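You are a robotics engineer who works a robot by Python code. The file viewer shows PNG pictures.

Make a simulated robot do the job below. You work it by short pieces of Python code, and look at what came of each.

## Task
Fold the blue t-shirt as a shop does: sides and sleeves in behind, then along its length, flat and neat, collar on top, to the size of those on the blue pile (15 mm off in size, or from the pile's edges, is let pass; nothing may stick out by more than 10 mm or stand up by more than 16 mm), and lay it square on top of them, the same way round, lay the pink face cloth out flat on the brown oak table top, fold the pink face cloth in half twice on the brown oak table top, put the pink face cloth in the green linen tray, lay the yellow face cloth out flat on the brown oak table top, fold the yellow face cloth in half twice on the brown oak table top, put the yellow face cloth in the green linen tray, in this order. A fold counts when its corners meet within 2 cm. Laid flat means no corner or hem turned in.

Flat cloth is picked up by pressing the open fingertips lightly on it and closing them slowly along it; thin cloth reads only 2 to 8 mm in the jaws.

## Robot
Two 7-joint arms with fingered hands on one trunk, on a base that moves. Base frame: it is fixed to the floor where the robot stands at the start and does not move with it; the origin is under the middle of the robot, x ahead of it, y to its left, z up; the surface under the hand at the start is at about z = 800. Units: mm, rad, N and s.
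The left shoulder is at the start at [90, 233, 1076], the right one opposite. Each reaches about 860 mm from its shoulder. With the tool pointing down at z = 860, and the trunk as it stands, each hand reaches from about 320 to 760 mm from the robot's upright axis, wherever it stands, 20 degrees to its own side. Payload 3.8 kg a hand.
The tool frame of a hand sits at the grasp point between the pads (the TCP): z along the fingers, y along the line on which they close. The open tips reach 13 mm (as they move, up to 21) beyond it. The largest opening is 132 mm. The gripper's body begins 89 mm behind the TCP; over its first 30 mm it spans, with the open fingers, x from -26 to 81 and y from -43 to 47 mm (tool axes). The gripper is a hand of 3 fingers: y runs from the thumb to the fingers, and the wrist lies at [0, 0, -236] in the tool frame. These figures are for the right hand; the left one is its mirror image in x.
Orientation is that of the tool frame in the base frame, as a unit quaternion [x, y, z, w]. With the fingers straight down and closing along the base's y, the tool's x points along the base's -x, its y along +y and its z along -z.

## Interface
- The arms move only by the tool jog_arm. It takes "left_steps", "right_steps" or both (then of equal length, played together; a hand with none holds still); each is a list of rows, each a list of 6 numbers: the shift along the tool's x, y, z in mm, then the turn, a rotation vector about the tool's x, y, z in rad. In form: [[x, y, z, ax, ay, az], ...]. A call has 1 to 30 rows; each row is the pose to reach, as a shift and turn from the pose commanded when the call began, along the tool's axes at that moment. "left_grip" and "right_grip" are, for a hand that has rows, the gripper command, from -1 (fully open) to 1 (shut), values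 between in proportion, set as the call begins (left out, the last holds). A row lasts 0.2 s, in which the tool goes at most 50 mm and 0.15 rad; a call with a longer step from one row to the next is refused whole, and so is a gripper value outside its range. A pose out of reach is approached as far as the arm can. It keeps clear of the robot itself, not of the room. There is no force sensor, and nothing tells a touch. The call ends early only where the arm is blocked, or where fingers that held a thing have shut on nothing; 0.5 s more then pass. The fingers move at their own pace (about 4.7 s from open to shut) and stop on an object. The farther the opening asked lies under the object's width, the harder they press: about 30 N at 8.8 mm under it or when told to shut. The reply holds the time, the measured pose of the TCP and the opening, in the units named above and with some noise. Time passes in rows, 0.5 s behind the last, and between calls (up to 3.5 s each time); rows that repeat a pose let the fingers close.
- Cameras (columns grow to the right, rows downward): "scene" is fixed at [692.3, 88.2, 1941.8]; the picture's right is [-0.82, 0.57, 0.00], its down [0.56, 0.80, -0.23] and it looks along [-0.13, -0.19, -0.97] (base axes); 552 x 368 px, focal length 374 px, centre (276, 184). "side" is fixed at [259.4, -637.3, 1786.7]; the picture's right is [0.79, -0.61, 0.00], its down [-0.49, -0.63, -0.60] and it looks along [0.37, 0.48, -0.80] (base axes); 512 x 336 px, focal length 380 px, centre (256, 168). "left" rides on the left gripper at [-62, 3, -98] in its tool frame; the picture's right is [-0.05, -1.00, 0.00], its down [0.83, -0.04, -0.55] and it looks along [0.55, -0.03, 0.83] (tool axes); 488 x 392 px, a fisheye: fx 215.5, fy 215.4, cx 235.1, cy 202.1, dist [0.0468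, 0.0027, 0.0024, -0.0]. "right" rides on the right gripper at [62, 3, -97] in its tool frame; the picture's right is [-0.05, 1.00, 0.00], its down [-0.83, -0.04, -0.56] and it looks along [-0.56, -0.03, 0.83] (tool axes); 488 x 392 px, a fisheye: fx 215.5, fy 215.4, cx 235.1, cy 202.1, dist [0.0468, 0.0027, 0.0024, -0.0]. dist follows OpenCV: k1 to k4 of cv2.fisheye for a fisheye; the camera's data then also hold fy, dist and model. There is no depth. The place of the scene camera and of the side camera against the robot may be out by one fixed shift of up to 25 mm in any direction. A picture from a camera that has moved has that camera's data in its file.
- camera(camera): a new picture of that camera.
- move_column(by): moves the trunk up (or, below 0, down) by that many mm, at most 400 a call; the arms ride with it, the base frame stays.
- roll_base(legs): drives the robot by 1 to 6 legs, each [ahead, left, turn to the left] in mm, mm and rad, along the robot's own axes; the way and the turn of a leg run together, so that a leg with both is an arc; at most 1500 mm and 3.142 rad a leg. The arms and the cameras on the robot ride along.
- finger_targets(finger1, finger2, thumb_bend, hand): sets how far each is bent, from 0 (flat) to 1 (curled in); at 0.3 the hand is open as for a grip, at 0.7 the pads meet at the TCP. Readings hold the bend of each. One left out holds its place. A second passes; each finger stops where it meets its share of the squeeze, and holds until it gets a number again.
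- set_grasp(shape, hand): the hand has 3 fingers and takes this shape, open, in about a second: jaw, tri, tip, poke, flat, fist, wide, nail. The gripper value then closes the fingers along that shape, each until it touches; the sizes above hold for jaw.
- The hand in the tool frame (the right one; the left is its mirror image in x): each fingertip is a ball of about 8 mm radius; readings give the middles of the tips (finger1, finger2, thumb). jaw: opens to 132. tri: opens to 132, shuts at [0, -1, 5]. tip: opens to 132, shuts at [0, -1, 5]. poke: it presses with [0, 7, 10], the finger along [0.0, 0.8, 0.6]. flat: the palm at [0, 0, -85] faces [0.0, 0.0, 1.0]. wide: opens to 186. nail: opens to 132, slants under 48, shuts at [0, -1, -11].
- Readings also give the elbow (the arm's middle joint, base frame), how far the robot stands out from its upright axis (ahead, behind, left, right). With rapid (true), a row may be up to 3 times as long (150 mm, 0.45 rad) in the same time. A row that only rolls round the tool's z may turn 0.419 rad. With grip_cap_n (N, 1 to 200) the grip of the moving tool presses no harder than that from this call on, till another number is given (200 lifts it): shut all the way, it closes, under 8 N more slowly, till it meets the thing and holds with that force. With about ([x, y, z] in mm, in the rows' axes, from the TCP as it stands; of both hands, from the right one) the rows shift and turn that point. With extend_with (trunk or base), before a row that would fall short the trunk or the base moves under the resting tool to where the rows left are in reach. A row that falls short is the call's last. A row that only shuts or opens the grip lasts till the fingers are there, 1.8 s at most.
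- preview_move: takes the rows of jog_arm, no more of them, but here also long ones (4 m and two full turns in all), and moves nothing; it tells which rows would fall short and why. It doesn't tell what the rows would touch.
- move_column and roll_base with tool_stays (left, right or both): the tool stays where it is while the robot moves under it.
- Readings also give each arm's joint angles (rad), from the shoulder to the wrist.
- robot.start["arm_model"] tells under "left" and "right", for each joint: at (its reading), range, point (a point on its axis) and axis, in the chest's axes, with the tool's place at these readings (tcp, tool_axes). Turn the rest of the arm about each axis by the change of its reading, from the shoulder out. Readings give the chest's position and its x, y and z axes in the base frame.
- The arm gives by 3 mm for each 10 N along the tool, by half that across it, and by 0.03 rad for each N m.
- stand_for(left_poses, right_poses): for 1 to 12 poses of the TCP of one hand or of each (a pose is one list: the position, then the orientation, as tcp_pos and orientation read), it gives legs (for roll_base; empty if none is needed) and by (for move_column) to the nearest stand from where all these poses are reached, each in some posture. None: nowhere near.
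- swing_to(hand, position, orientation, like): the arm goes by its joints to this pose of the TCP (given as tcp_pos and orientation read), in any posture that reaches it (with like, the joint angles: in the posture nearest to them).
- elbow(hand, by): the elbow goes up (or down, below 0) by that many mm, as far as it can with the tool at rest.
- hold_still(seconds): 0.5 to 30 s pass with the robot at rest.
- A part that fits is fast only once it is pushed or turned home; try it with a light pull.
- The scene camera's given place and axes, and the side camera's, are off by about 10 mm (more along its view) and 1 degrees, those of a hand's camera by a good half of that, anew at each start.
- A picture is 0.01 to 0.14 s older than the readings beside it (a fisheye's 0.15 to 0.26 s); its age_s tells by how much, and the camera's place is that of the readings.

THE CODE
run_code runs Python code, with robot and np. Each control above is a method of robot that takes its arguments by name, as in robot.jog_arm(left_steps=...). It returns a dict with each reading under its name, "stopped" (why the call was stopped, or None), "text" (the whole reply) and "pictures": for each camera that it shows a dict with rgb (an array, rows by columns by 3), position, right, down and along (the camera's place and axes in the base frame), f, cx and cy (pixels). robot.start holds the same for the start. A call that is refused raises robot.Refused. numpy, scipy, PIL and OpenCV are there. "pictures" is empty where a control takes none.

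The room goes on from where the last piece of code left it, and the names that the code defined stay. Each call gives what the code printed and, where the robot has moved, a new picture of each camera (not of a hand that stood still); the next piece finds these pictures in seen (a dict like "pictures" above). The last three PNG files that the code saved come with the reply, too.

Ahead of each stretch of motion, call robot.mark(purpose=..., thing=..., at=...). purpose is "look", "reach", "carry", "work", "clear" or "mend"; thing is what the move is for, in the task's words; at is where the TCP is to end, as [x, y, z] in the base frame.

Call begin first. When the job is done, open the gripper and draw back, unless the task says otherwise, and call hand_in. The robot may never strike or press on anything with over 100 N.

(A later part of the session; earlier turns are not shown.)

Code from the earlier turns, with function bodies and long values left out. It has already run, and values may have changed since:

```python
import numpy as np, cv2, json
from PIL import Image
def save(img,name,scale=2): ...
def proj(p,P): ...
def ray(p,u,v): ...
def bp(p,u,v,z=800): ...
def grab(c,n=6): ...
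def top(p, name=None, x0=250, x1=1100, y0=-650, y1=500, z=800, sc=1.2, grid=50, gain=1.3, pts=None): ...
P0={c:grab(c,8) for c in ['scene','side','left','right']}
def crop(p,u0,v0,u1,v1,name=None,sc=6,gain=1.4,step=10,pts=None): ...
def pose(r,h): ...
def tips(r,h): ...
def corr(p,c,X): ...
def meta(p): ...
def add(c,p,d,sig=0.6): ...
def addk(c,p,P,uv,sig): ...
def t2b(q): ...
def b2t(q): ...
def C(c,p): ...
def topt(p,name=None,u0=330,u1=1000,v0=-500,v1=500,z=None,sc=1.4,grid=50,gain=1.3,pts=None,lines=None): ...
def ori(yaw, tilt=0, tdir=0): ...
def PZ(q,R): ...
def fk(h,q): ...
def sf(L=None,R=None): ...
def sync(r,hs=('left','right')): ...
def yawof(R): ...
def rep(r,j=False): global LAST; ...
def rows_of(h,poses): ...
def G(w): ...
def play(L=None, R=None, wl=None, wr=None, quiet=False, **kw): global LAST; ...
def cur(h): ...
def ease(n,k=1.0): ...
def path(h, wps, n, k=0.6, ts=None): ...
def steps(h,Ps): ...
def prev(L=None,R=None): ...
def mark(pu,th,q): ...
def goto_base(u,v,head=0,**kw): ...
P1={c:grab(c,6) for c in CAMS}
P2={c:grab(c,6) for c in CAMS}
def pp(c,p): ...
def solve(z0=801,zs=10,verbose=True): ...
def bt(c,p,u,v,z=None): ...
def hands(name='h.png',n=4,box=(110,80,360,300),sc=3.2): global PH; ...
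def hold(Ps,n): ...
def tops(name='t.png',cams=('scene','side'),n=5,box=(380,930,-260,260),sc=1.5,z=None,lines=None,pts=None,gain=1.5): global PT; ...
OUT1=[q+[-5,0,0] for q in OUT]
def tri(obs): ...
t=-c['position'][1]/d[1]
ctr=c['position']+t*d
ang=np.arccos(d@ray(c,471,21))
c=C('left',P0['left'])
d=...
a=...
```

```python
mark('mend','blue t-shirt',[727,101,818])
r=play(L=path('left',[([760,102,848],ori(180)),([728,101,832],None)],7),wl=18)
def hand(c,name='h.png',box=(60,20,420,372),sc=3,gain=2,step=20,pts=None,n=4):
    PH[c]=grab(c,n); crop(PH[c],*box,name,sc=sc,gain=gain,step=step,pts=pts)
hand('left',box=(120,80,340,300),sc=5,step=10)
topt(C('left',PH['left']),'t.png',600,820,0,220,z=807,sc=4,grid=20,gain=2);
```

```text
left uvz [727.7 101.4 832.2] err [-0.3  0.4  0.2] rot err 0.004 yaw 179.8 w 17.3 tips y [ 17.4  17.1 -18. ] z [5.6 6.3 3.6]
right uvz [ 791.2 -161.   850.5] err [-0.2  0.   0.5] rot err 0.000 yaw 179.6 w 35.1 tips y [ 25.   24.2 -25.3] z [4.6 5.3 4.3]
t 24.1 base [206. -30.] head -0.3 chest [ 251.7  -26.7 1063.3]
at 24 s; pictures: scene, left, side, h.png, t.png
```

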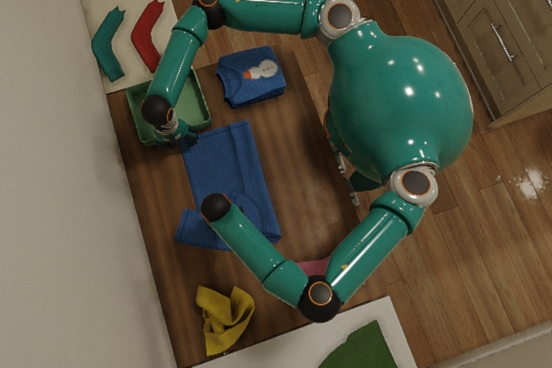

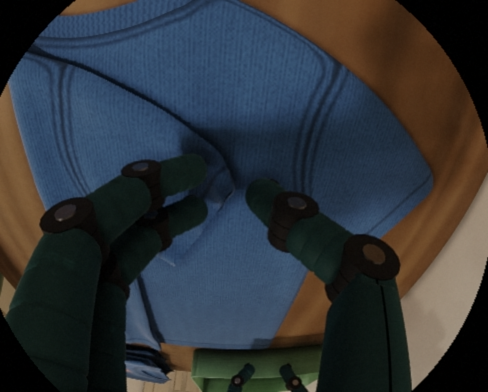

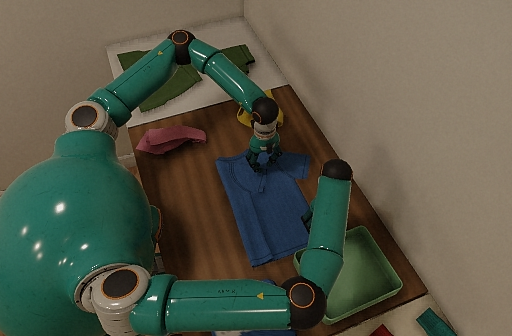

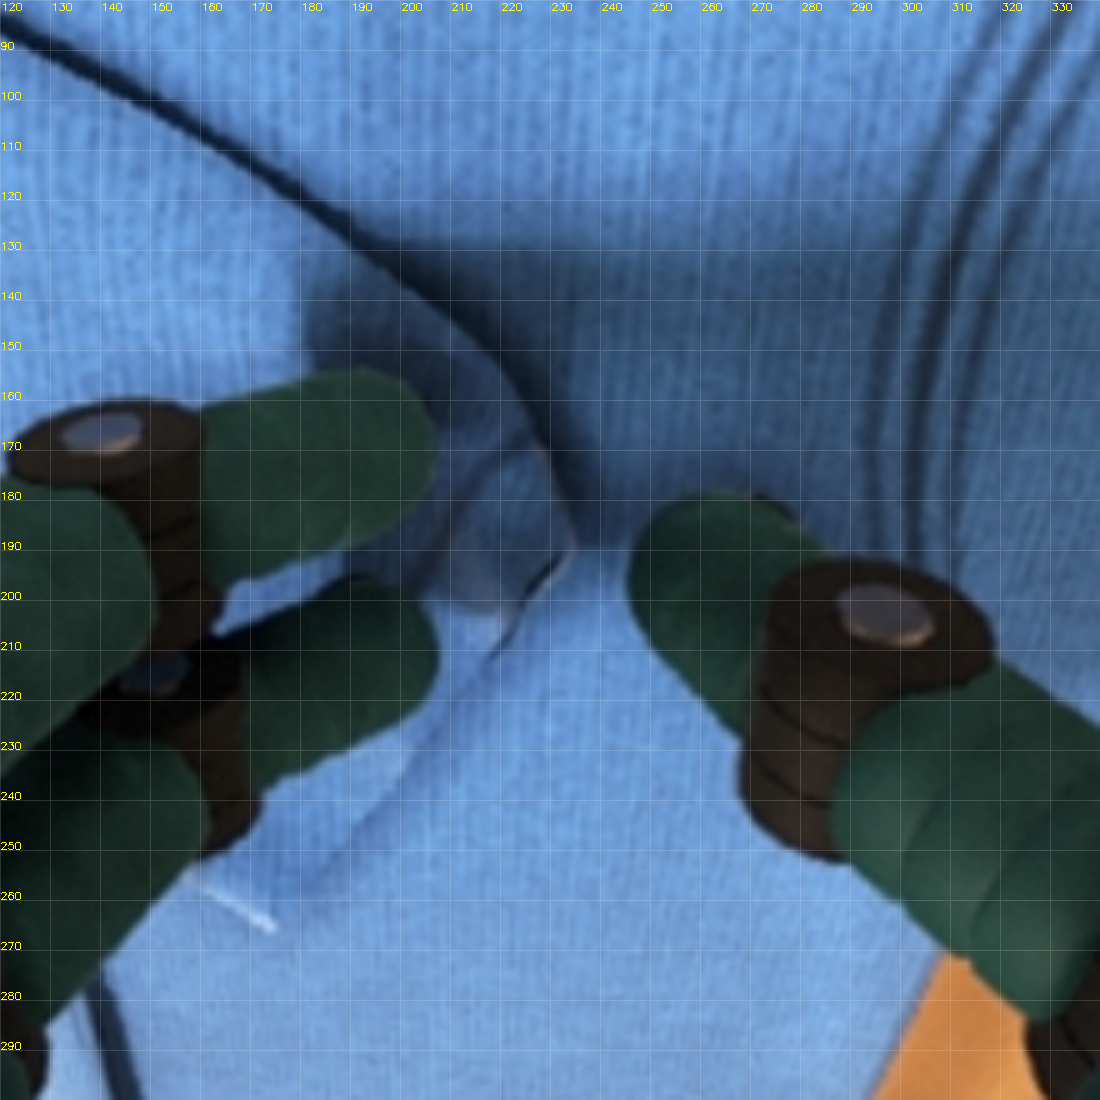

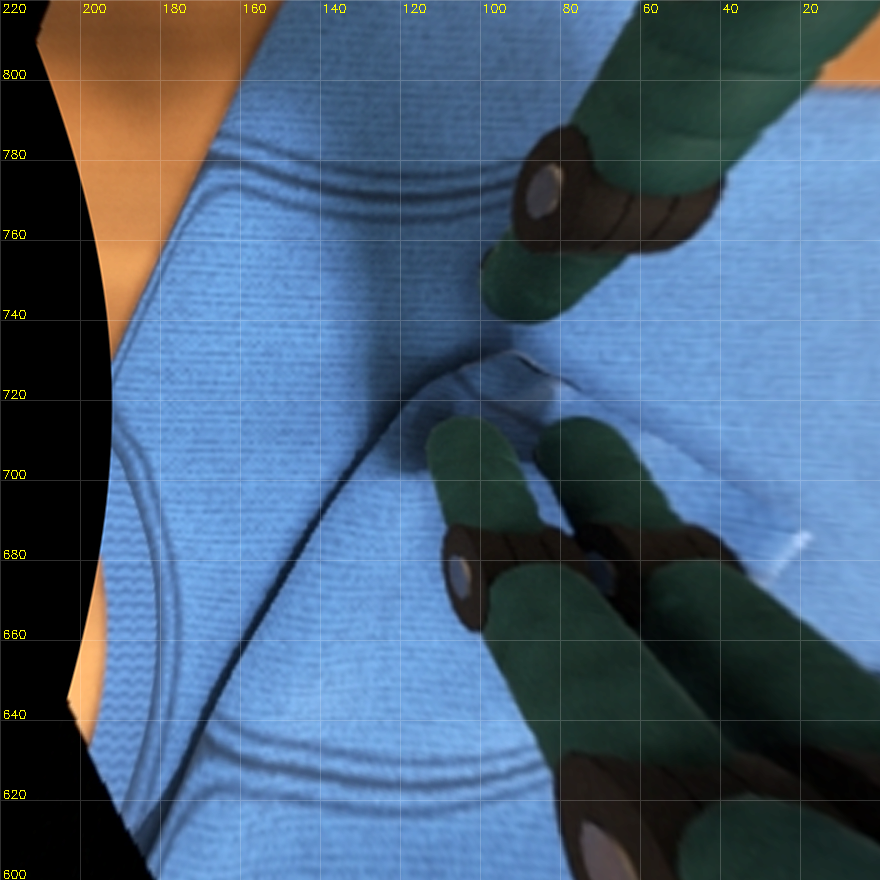

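```python
r=play(L=path('left',[([725,98,817.5],None)],3))
r=play(L=hold(path('left',[([717,98,817.5],None)],3,k=0),2),wl=0)
hand('left','h0.png',box=(120,80,340,300),sc=4,step=0)
r=play(L=path('left',[([700,99,842],None)],3))
hand('left',sc=3,step=0)
```

```text
left uvz [724.8  98.3 818. ] err [-0.2  0.3  0.5] rot err 0.004 yaw 179.8 w 17.1 tips y [ 17.4  17.1 -18. ] z [5.6 6.3 3.6]
right uvz [ 791.2 -161.   850.3] err [-0.2  0.   0.3] rot err 0.000 yaw 179.6 w 35.1 tips y [ 25.   24.2 -25.3] z [4.6 5.3 4.3]
t 25.1 base [206. -30.] head -0.3 chest [ 251.4  -26.7 1063.9]
left uvz [716.9  98.5 818.7] err [-0.1  0.5  1.2] rot err 0.004 yaw 179.8 w 0.0 tips y [ 6.   5.7 -6.2] z [7.3 5.8 4.3]
right uvz [ 791.1 -161.1  850.5] err [-0.3 -0.1  0.5] rot err 0.000 yaw 179.6 w 35.1 tips y [ 25.   24.2 -25.3] z [4.6 5.3 4.3]
t 26.7 base [206.  -30.1] head -0.3 chest [ 251.3  -26.8 1063.9]
left uvz [699.2  99.5 842.1] err [-0.8  0.5  0.1] rot err 0.004 yaw 179.8 w 0.0 tips y [ 4.6  5.1 -5.7] z [5.6 5.9 4.8]
right uvz [ 791.2 -161.   850.5] err [-0.2  0.   0.5] rot err 0.000 yaw 179.6 w 35.1 tips y [ 25.   24.2 -25.3] z [4.6 5.3 4.3]
t 28.0 base [206. -30.] head -0.3 chest [ 251.5  -26.7 1063.9]
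at 28 s; pictures: scene, left, side, h0.png, h.png
```

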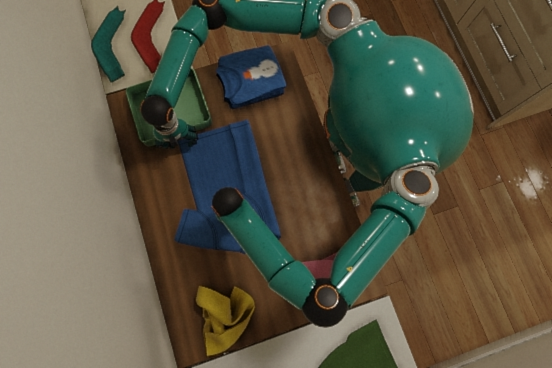

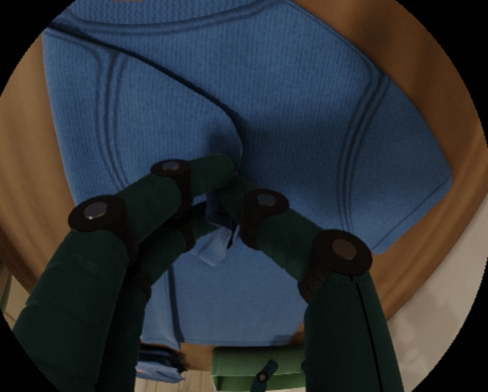

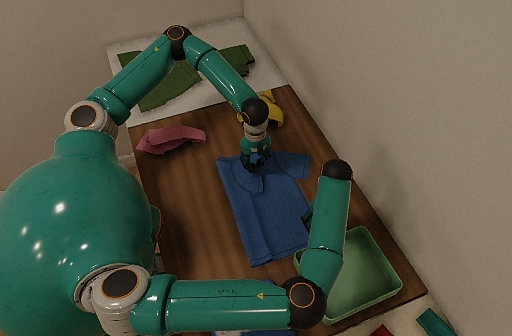

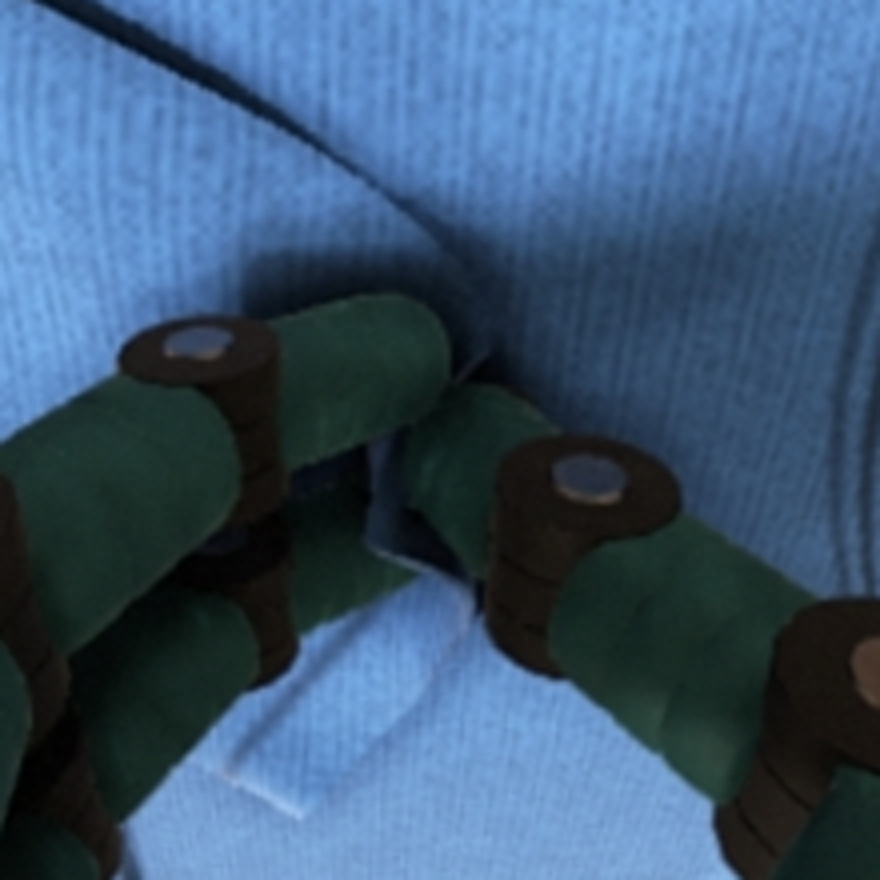

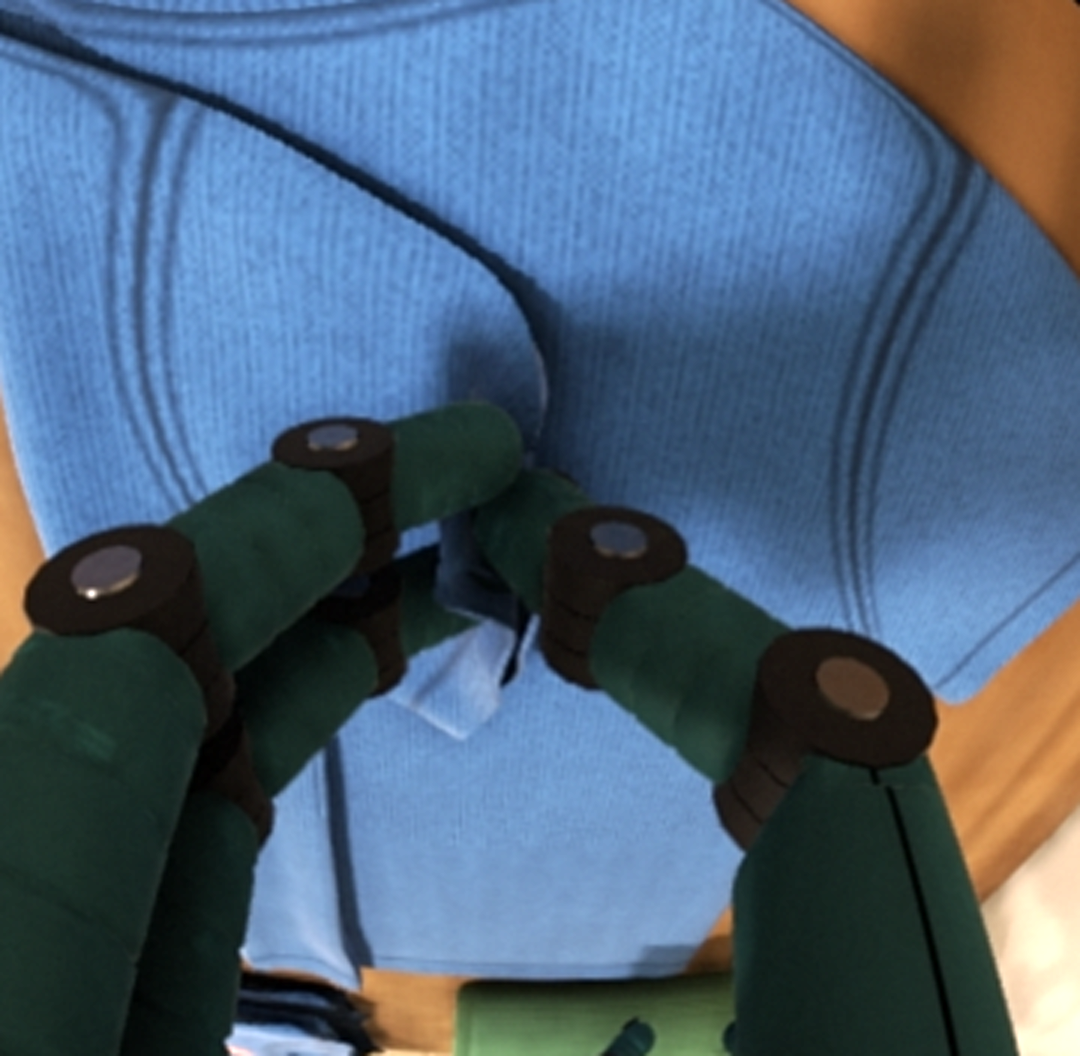

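```python
mark('mend','blue t-shirt',[688,99,824])
L=path('left',[([640,100,893],None),([575,100,912],None),([552,100,900],None)],9)
r=play(L=L)
hand('left','h0.png',sc=2.5,step=0)
tops('t0.png',lines=[[(576,-200),(576,220)]],box=(500,900,-220,240))
```

```text
left uvz [551.8 100.8 900.3] err [-0.2  0.8  0.3] rot err 0.006 yaw 179.8 w 0.0 tips y [ 4.6  5.1 -5.7] z [5.6 5.9 4.8]
right uvz [ 791.2 -161.1  850.5] err [-0.2 -0.1  0.5] rot err 0.000 yaw 179.6 w 35.1 tips y [ 25.   24.2 -25.3] z [4.6 5.3 4.3]
t 30.1 base [206. -30.] head -0.3 chest [ 251.7  -26.9 1063.4]
at 30 s; pictures: scene, left, side, h0.png, t0.png
```

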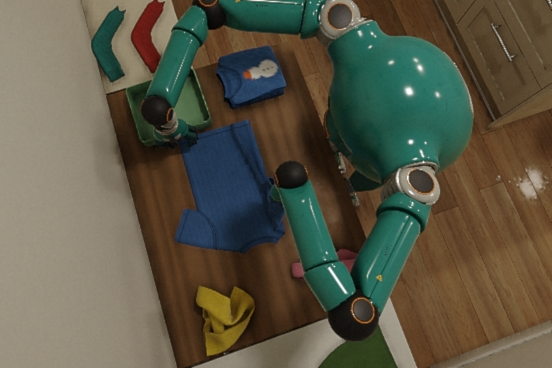

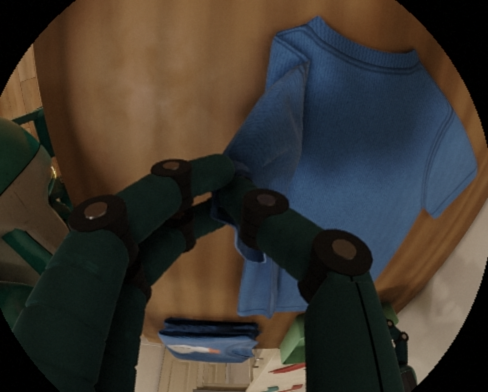

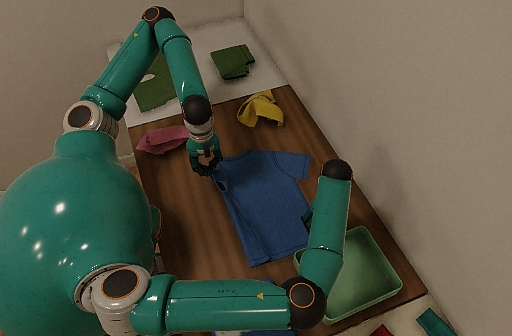

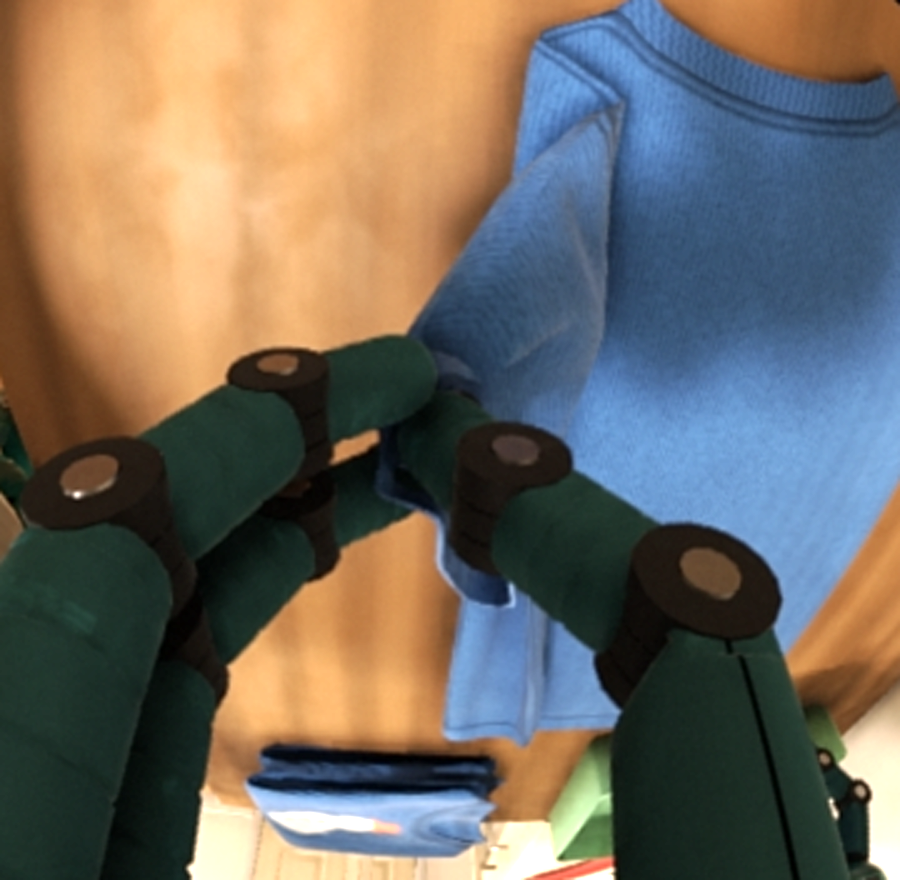

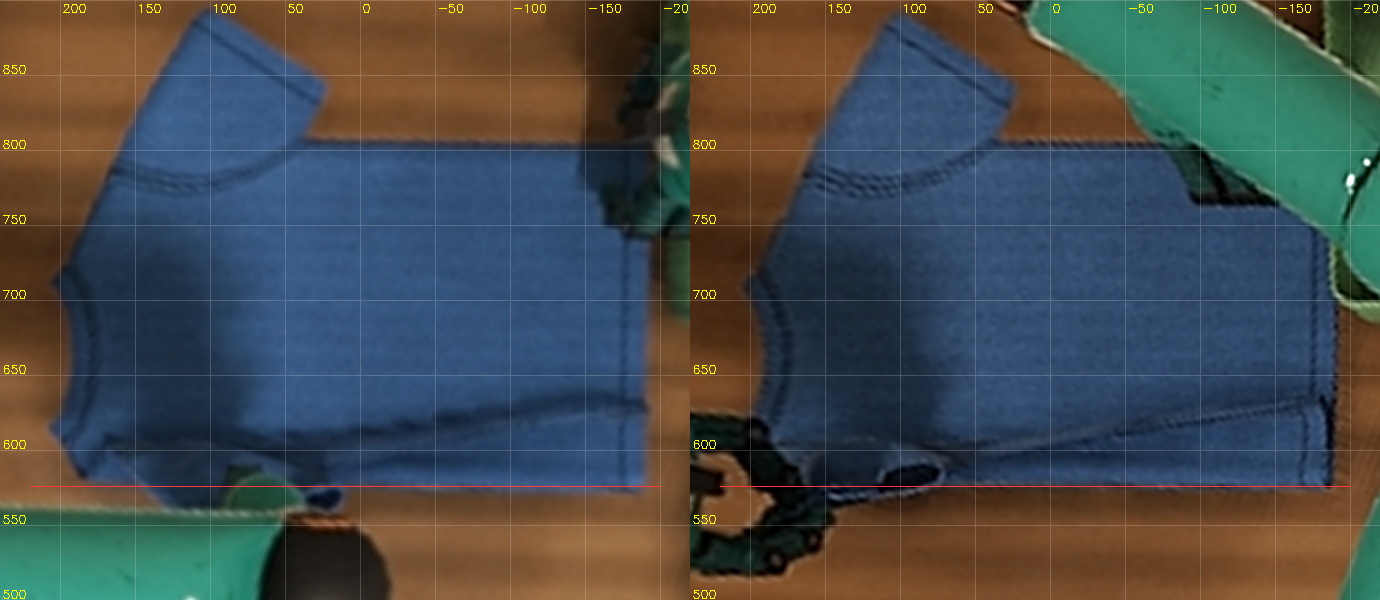

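```python
L=path('left',[([600,100,893],None),([650,100,858],ori(180,8,180)),([689,99,824],ori(180,15,180))],9)
r=play(L=L)
hand('left','h0.png',sc=2.5,step=0)
tops('t0.png',lines=[[(576,-200),(576,220)]],box=(500,900,-220,240))
```

```text
left uvz [688.7  99.7 824.4] err [-0.3  0.7  0.4] rot err 0.003 yaw 179.8 w 0.0 tips y [ 4.6  5.2 -5.7] z [5.6 5.7 4.8]
right uvz [ 791.3 -161.   850.5] err [-0.1  0.1  0.5] rot err 0.000 yaw 179.6 w 35.1 tips y [ 25.   24.2 -25.3] z [4.6 5.3 4.3]
t 32.3 base [206. -30.] head -0.3 chest [ 251.7  -26.9 1063.7]
at 32 s; pictures: scene, left, side, h0.png, t0.png
```

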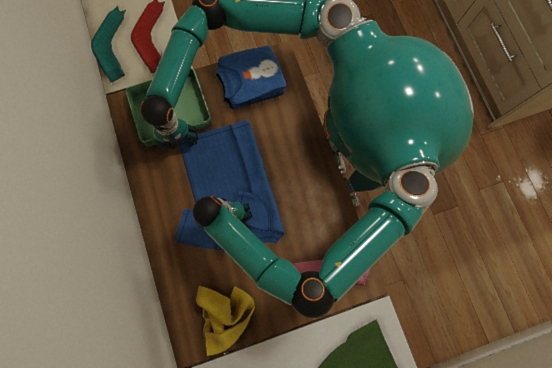

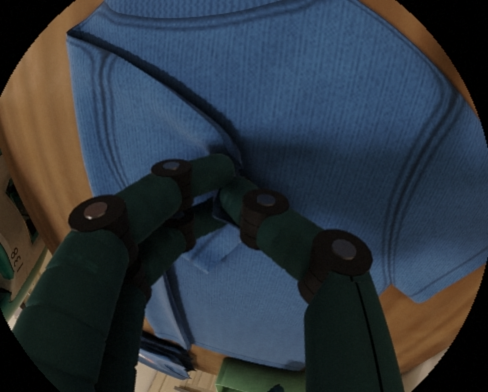

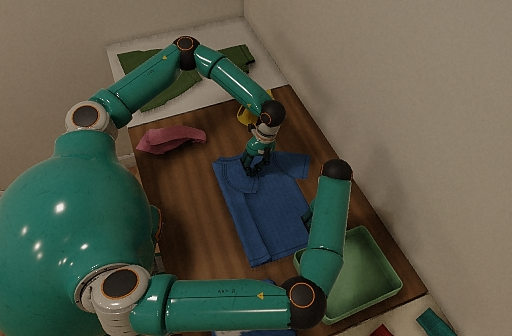

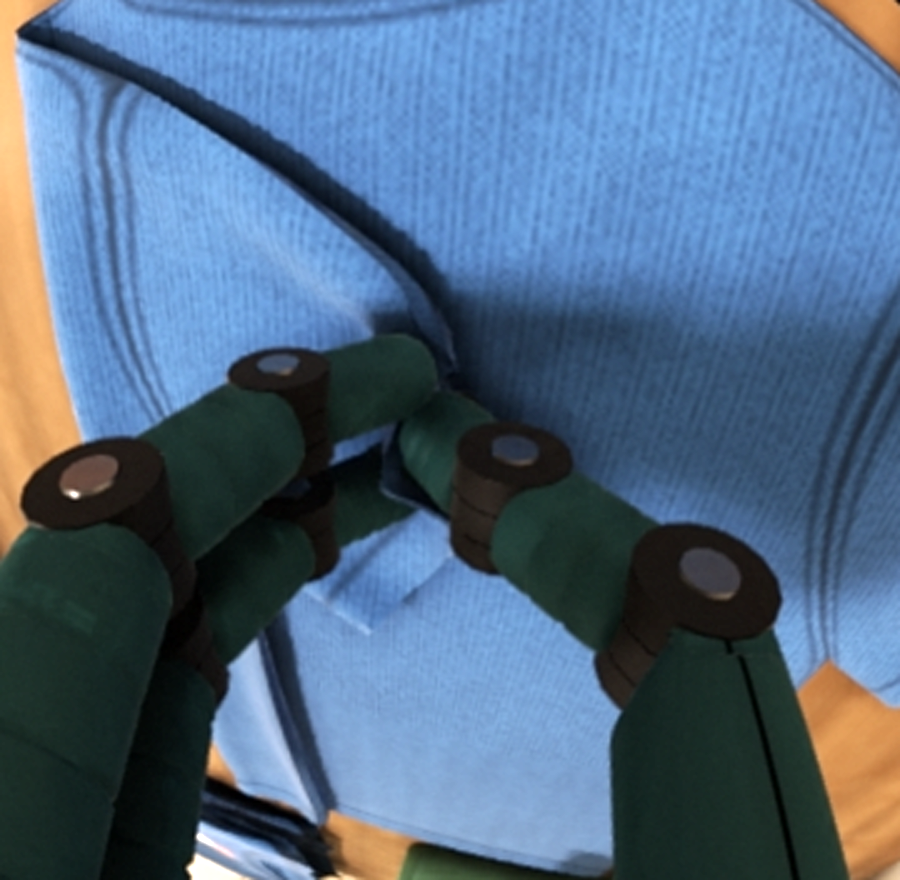

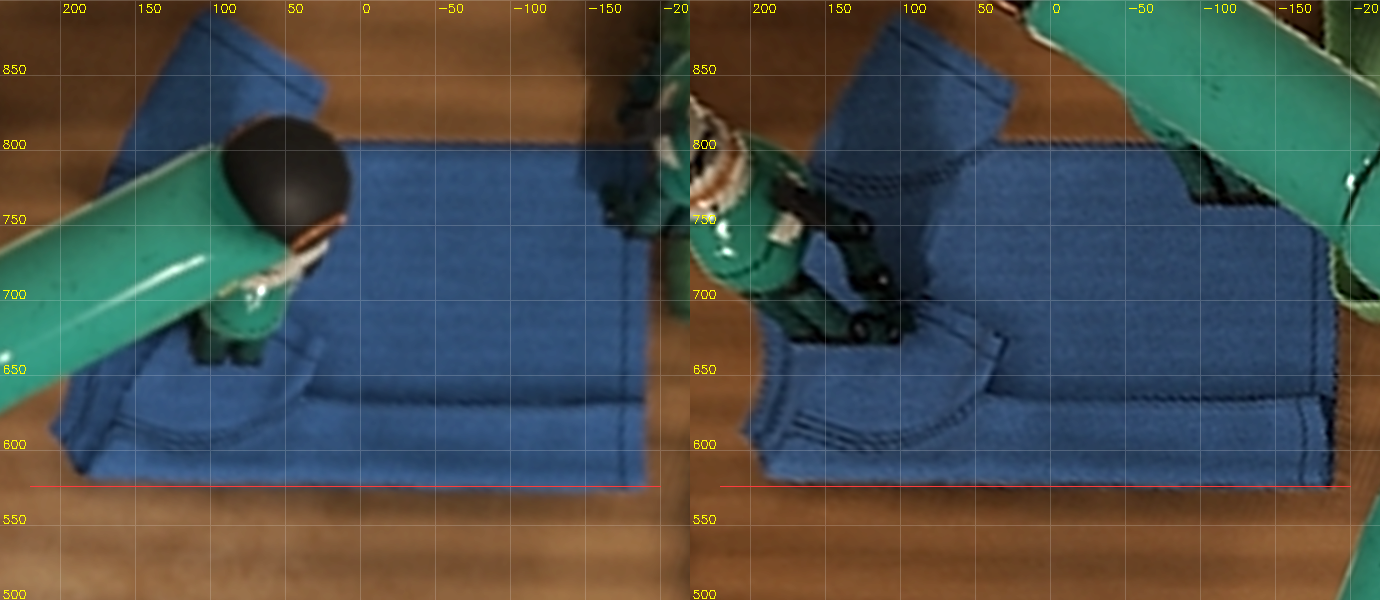

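```python
mark('clear','blue t-shirt',[700,99,826])
r=play(L=path('left',[([699,99,825],ori(180,8,180))],4,k=0),wl=20,quiet=True)
mark('reach','blue t-shirt',[872,101,830])
r=play(path('left',[([730,100,845],ori(180)),([830,101,845],None),([872,101,830],None)],8),path('right',[([788,-166,830],ori(180))],8),wr=20)
hands(box=(60,20,420,372),sc=2.2); tops('t0.png',lines=[[(576,-200),(576,220)]],box=(500,900,-220,240))
Image.fromarray(np.hstack([topt(C('left',PH['left']),None,740,920,10,190,z=802,sc=4,grid=20,gain=2),topt(C('right',PH['right']),None,700,880,-230,-50,z=802,sc=4,grid=20,gain=2.5)])).save('t.png')
```

```text
left uvz [872.1 101.7 830.9] err [0.1 0.7 0.9] rot err 0.004 yaw 179.8 w 20.5 tips y [ 17.9  18.1 -19.4] z [5.2 5.3 3.9]
right uvz [ 788.  -166.4  830.8] err [ 0.  -0.4  0.8] rot err 0.004 yaw -179.8 w 19.8 tips y [ 18.4  17.5 -18.8] z [5.3 5.3 4. ]
t 35.8 base [206. -30.] head -0.3 chest [ 251.4  -26.6 1063.5]
at 36 s; pictures: scene, right, left, side, h.png, t0.png, t.png
```

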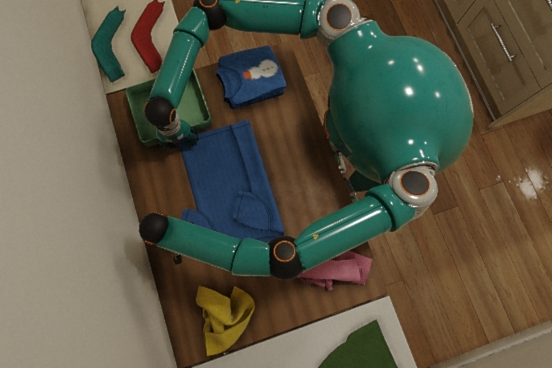

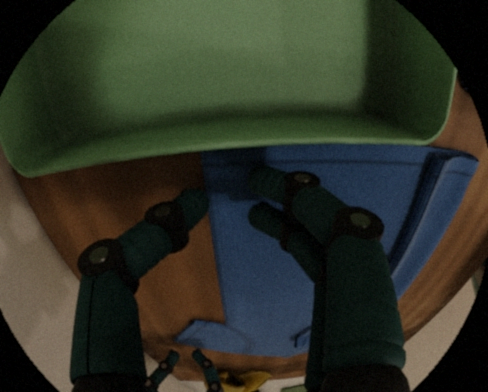

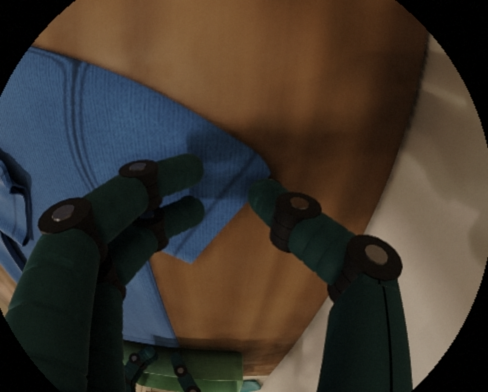

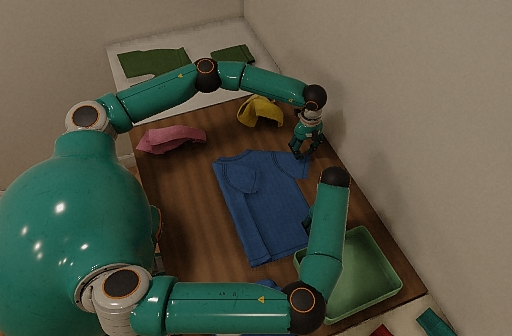

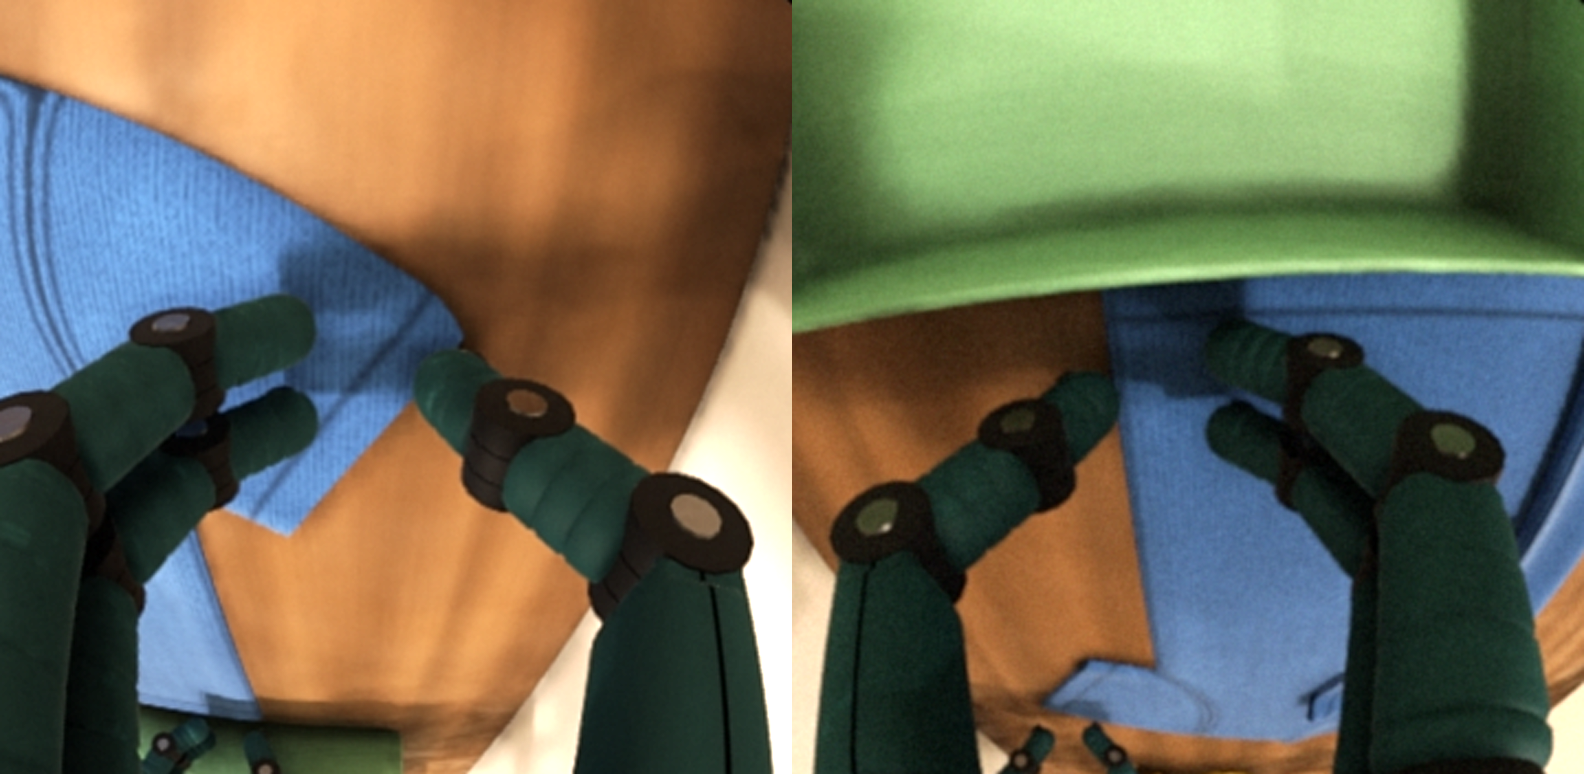

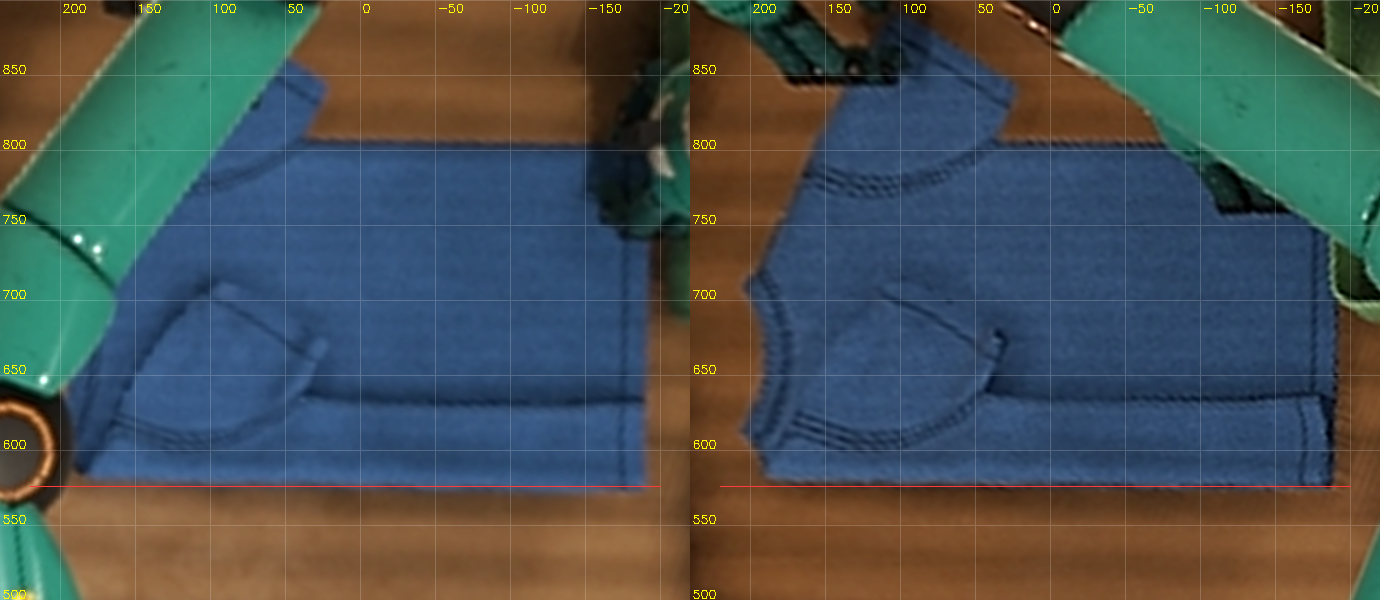

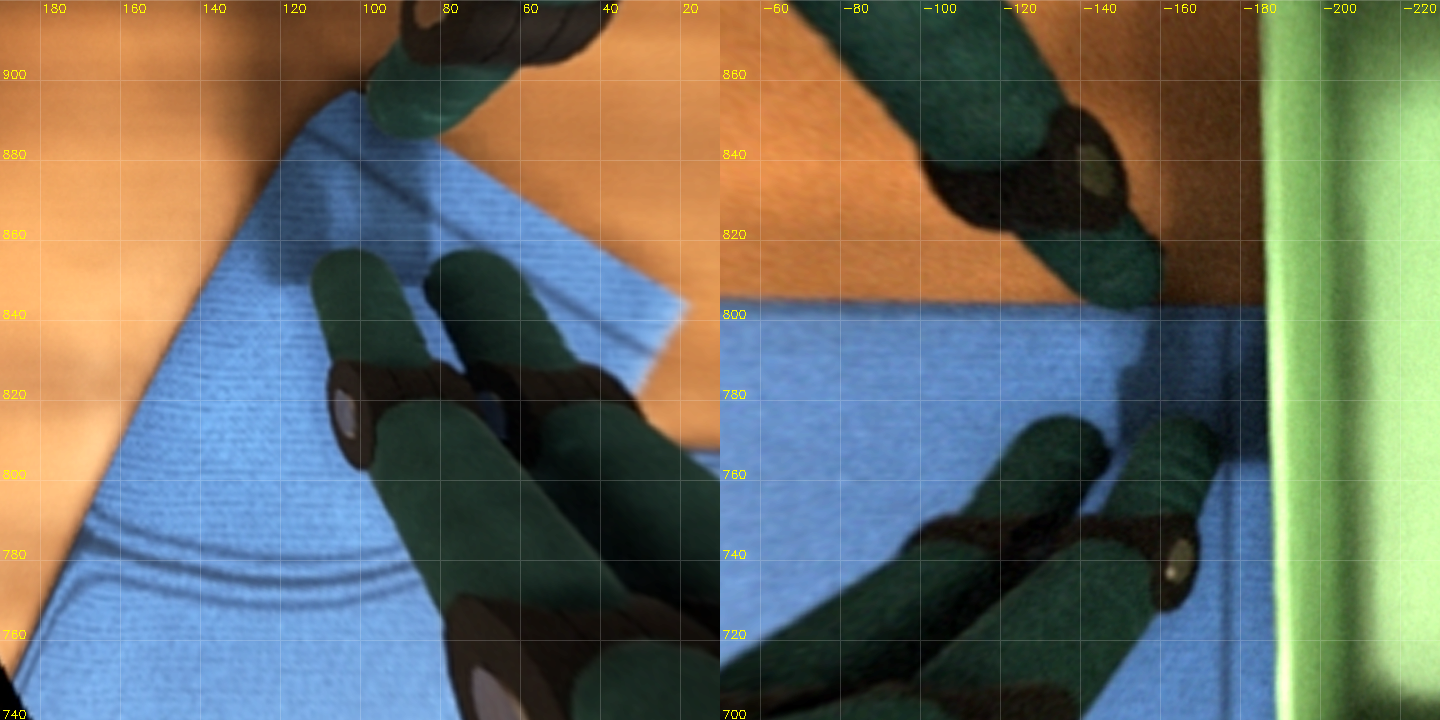

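```python
r=play(path('left',[([876,100,814.5],None)],4),path('right',[([786,-167,813],None)],4))
```

```text
left uvz [875.7  99.9 815.4] err [-0.3 -0.1  0.9] rot err 0.006 yaw 179.8 w 20.5 tips y [ 17.9  18.1 -19.4] z [5.2 5.3 3.9]
right uvz [ 785.4 -166.8  813.8] err [-0.6  0.2  0.8] rot err 0.004 yaw -179.8 w 19.8 tips y [ 17.9  17.5 -18.8] z [6.6 5.3 4. ]
t 36.9 base [206. -30.] head -0.3 chest [ 251.4  -26.6 1063.5]
at 37 s; pictures: scene, right, left, side
```

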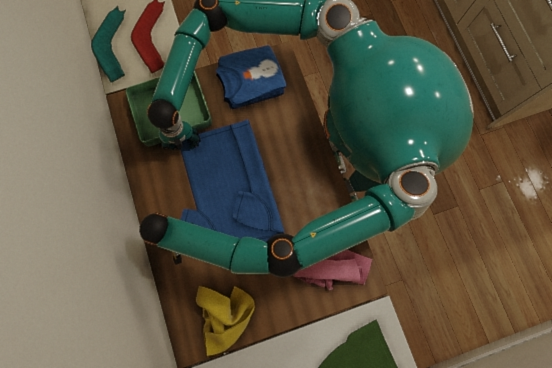

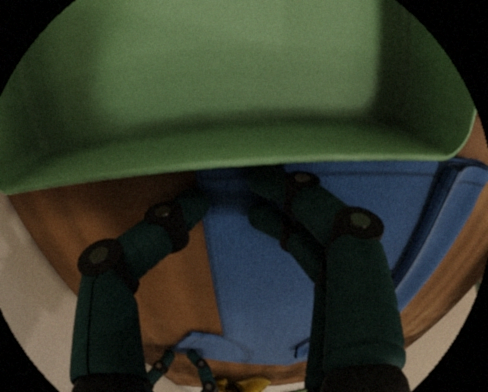

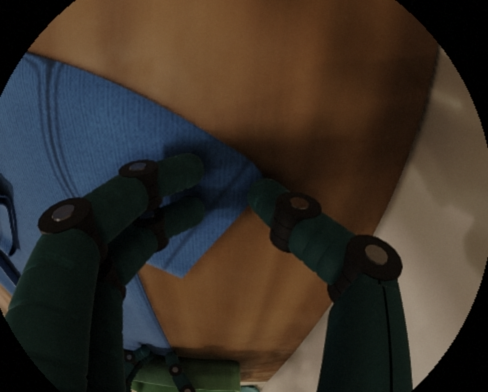

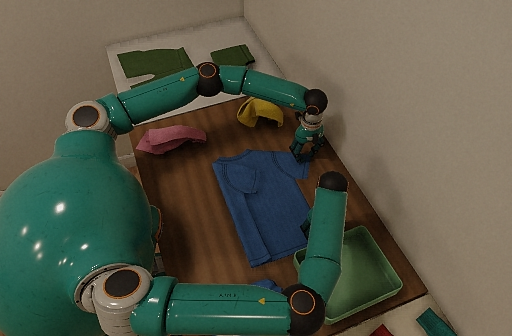

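```python
r=play(path('left',[([876,100,812.3],ori(180,2,180))],1),path('right',[([786,-167,810.8],ori(180,2,180))],1))
```

```text
left uvz [875.7 100.8 814.2] err [-0.3  0.8  1.9] rot err 0.005 yaw 179.8 w 20.3 tips y [ 17.9  18.1 -19.4] z [5.2 5.3 3.9]
right uvz [ 785.4 -167.   812. ] err [-0.6 -0.   1.2] rot err 0.005 yaw -179.8 w 20.1 tips y [ 18.   17.5 -18.8] z [4.7 5.3 4. ]
t 37.5 base [206.  -30.1] head -0.3 chest [ 251.2  -26.7 1063.5]
at 37 s; pictures: scene, side
```

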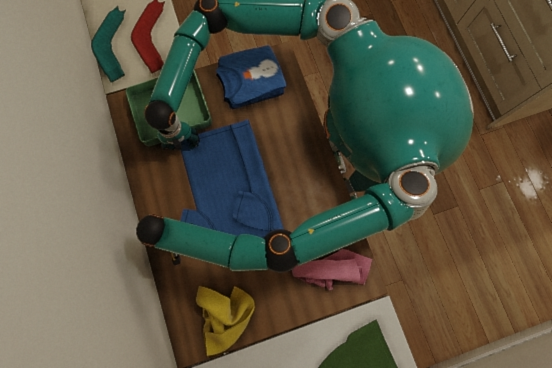

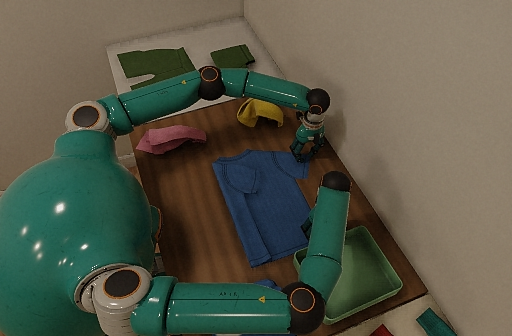

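```python
mark('work','blue t-shirt',[630,100,828])
r=play(hold(path('left',[([866,100,812.5],None)],3,k=0),2),hold(path('right',[([776,-167,810.3],None)],3,k=0),2),wl=0,wr=0)
r=play(path('left',[([842,100,842],ori(180))],4),path('right',[([768,-167,828],ori(180))],4))
hands(box=(60,20,420,372),sc=2.2); tops('t0.png',lines=[[(576,-200),(576,220)]],box=(500,900,-220,240))
```

```text
left uvz [865.1 100.2 815.6] err [-0.9  0.2  3.1] rot err 0.006 yaw 179.8 w 0.0 tips y [ 3.8  5.8 -4.7] z [5.8 7.2 5.9]
right uvz [ 775.4 -166.9  813. ] err [-0.6  0.1  2.7] rot err 0.007 yaw -179.8 w 0.0 tips y [ 5.5  6.4 -7.5] z [5.6 7.6 6.5]
t 39.0 base [205.9 -30. ] head -0.3 chest [ 250.8  -26.7 1063.6]
left uvz [842.4 100.5 842.8] err [0.4 0.5 0.8] rot err 0.004 yaw 179.8 w 0.0 tips y [-3.5 -2.7  4.5] z [ 2.1  3.1 -0.4]
right uvz [ 768.3 -167.3  828.4] err [ 0.3 -0.3  0.4] rot err 0.006 yaw -179.8 w 0.0 tips y [ 3.3  4.  -2.8] z [4.7 6.  3.8]
t 40.7 base [206.  -30.1] head -0.3 chest [ 251.8  -26.6 1063.4]
at 43 s; pictures: scene, right, left, side, h.png, t0.png
```

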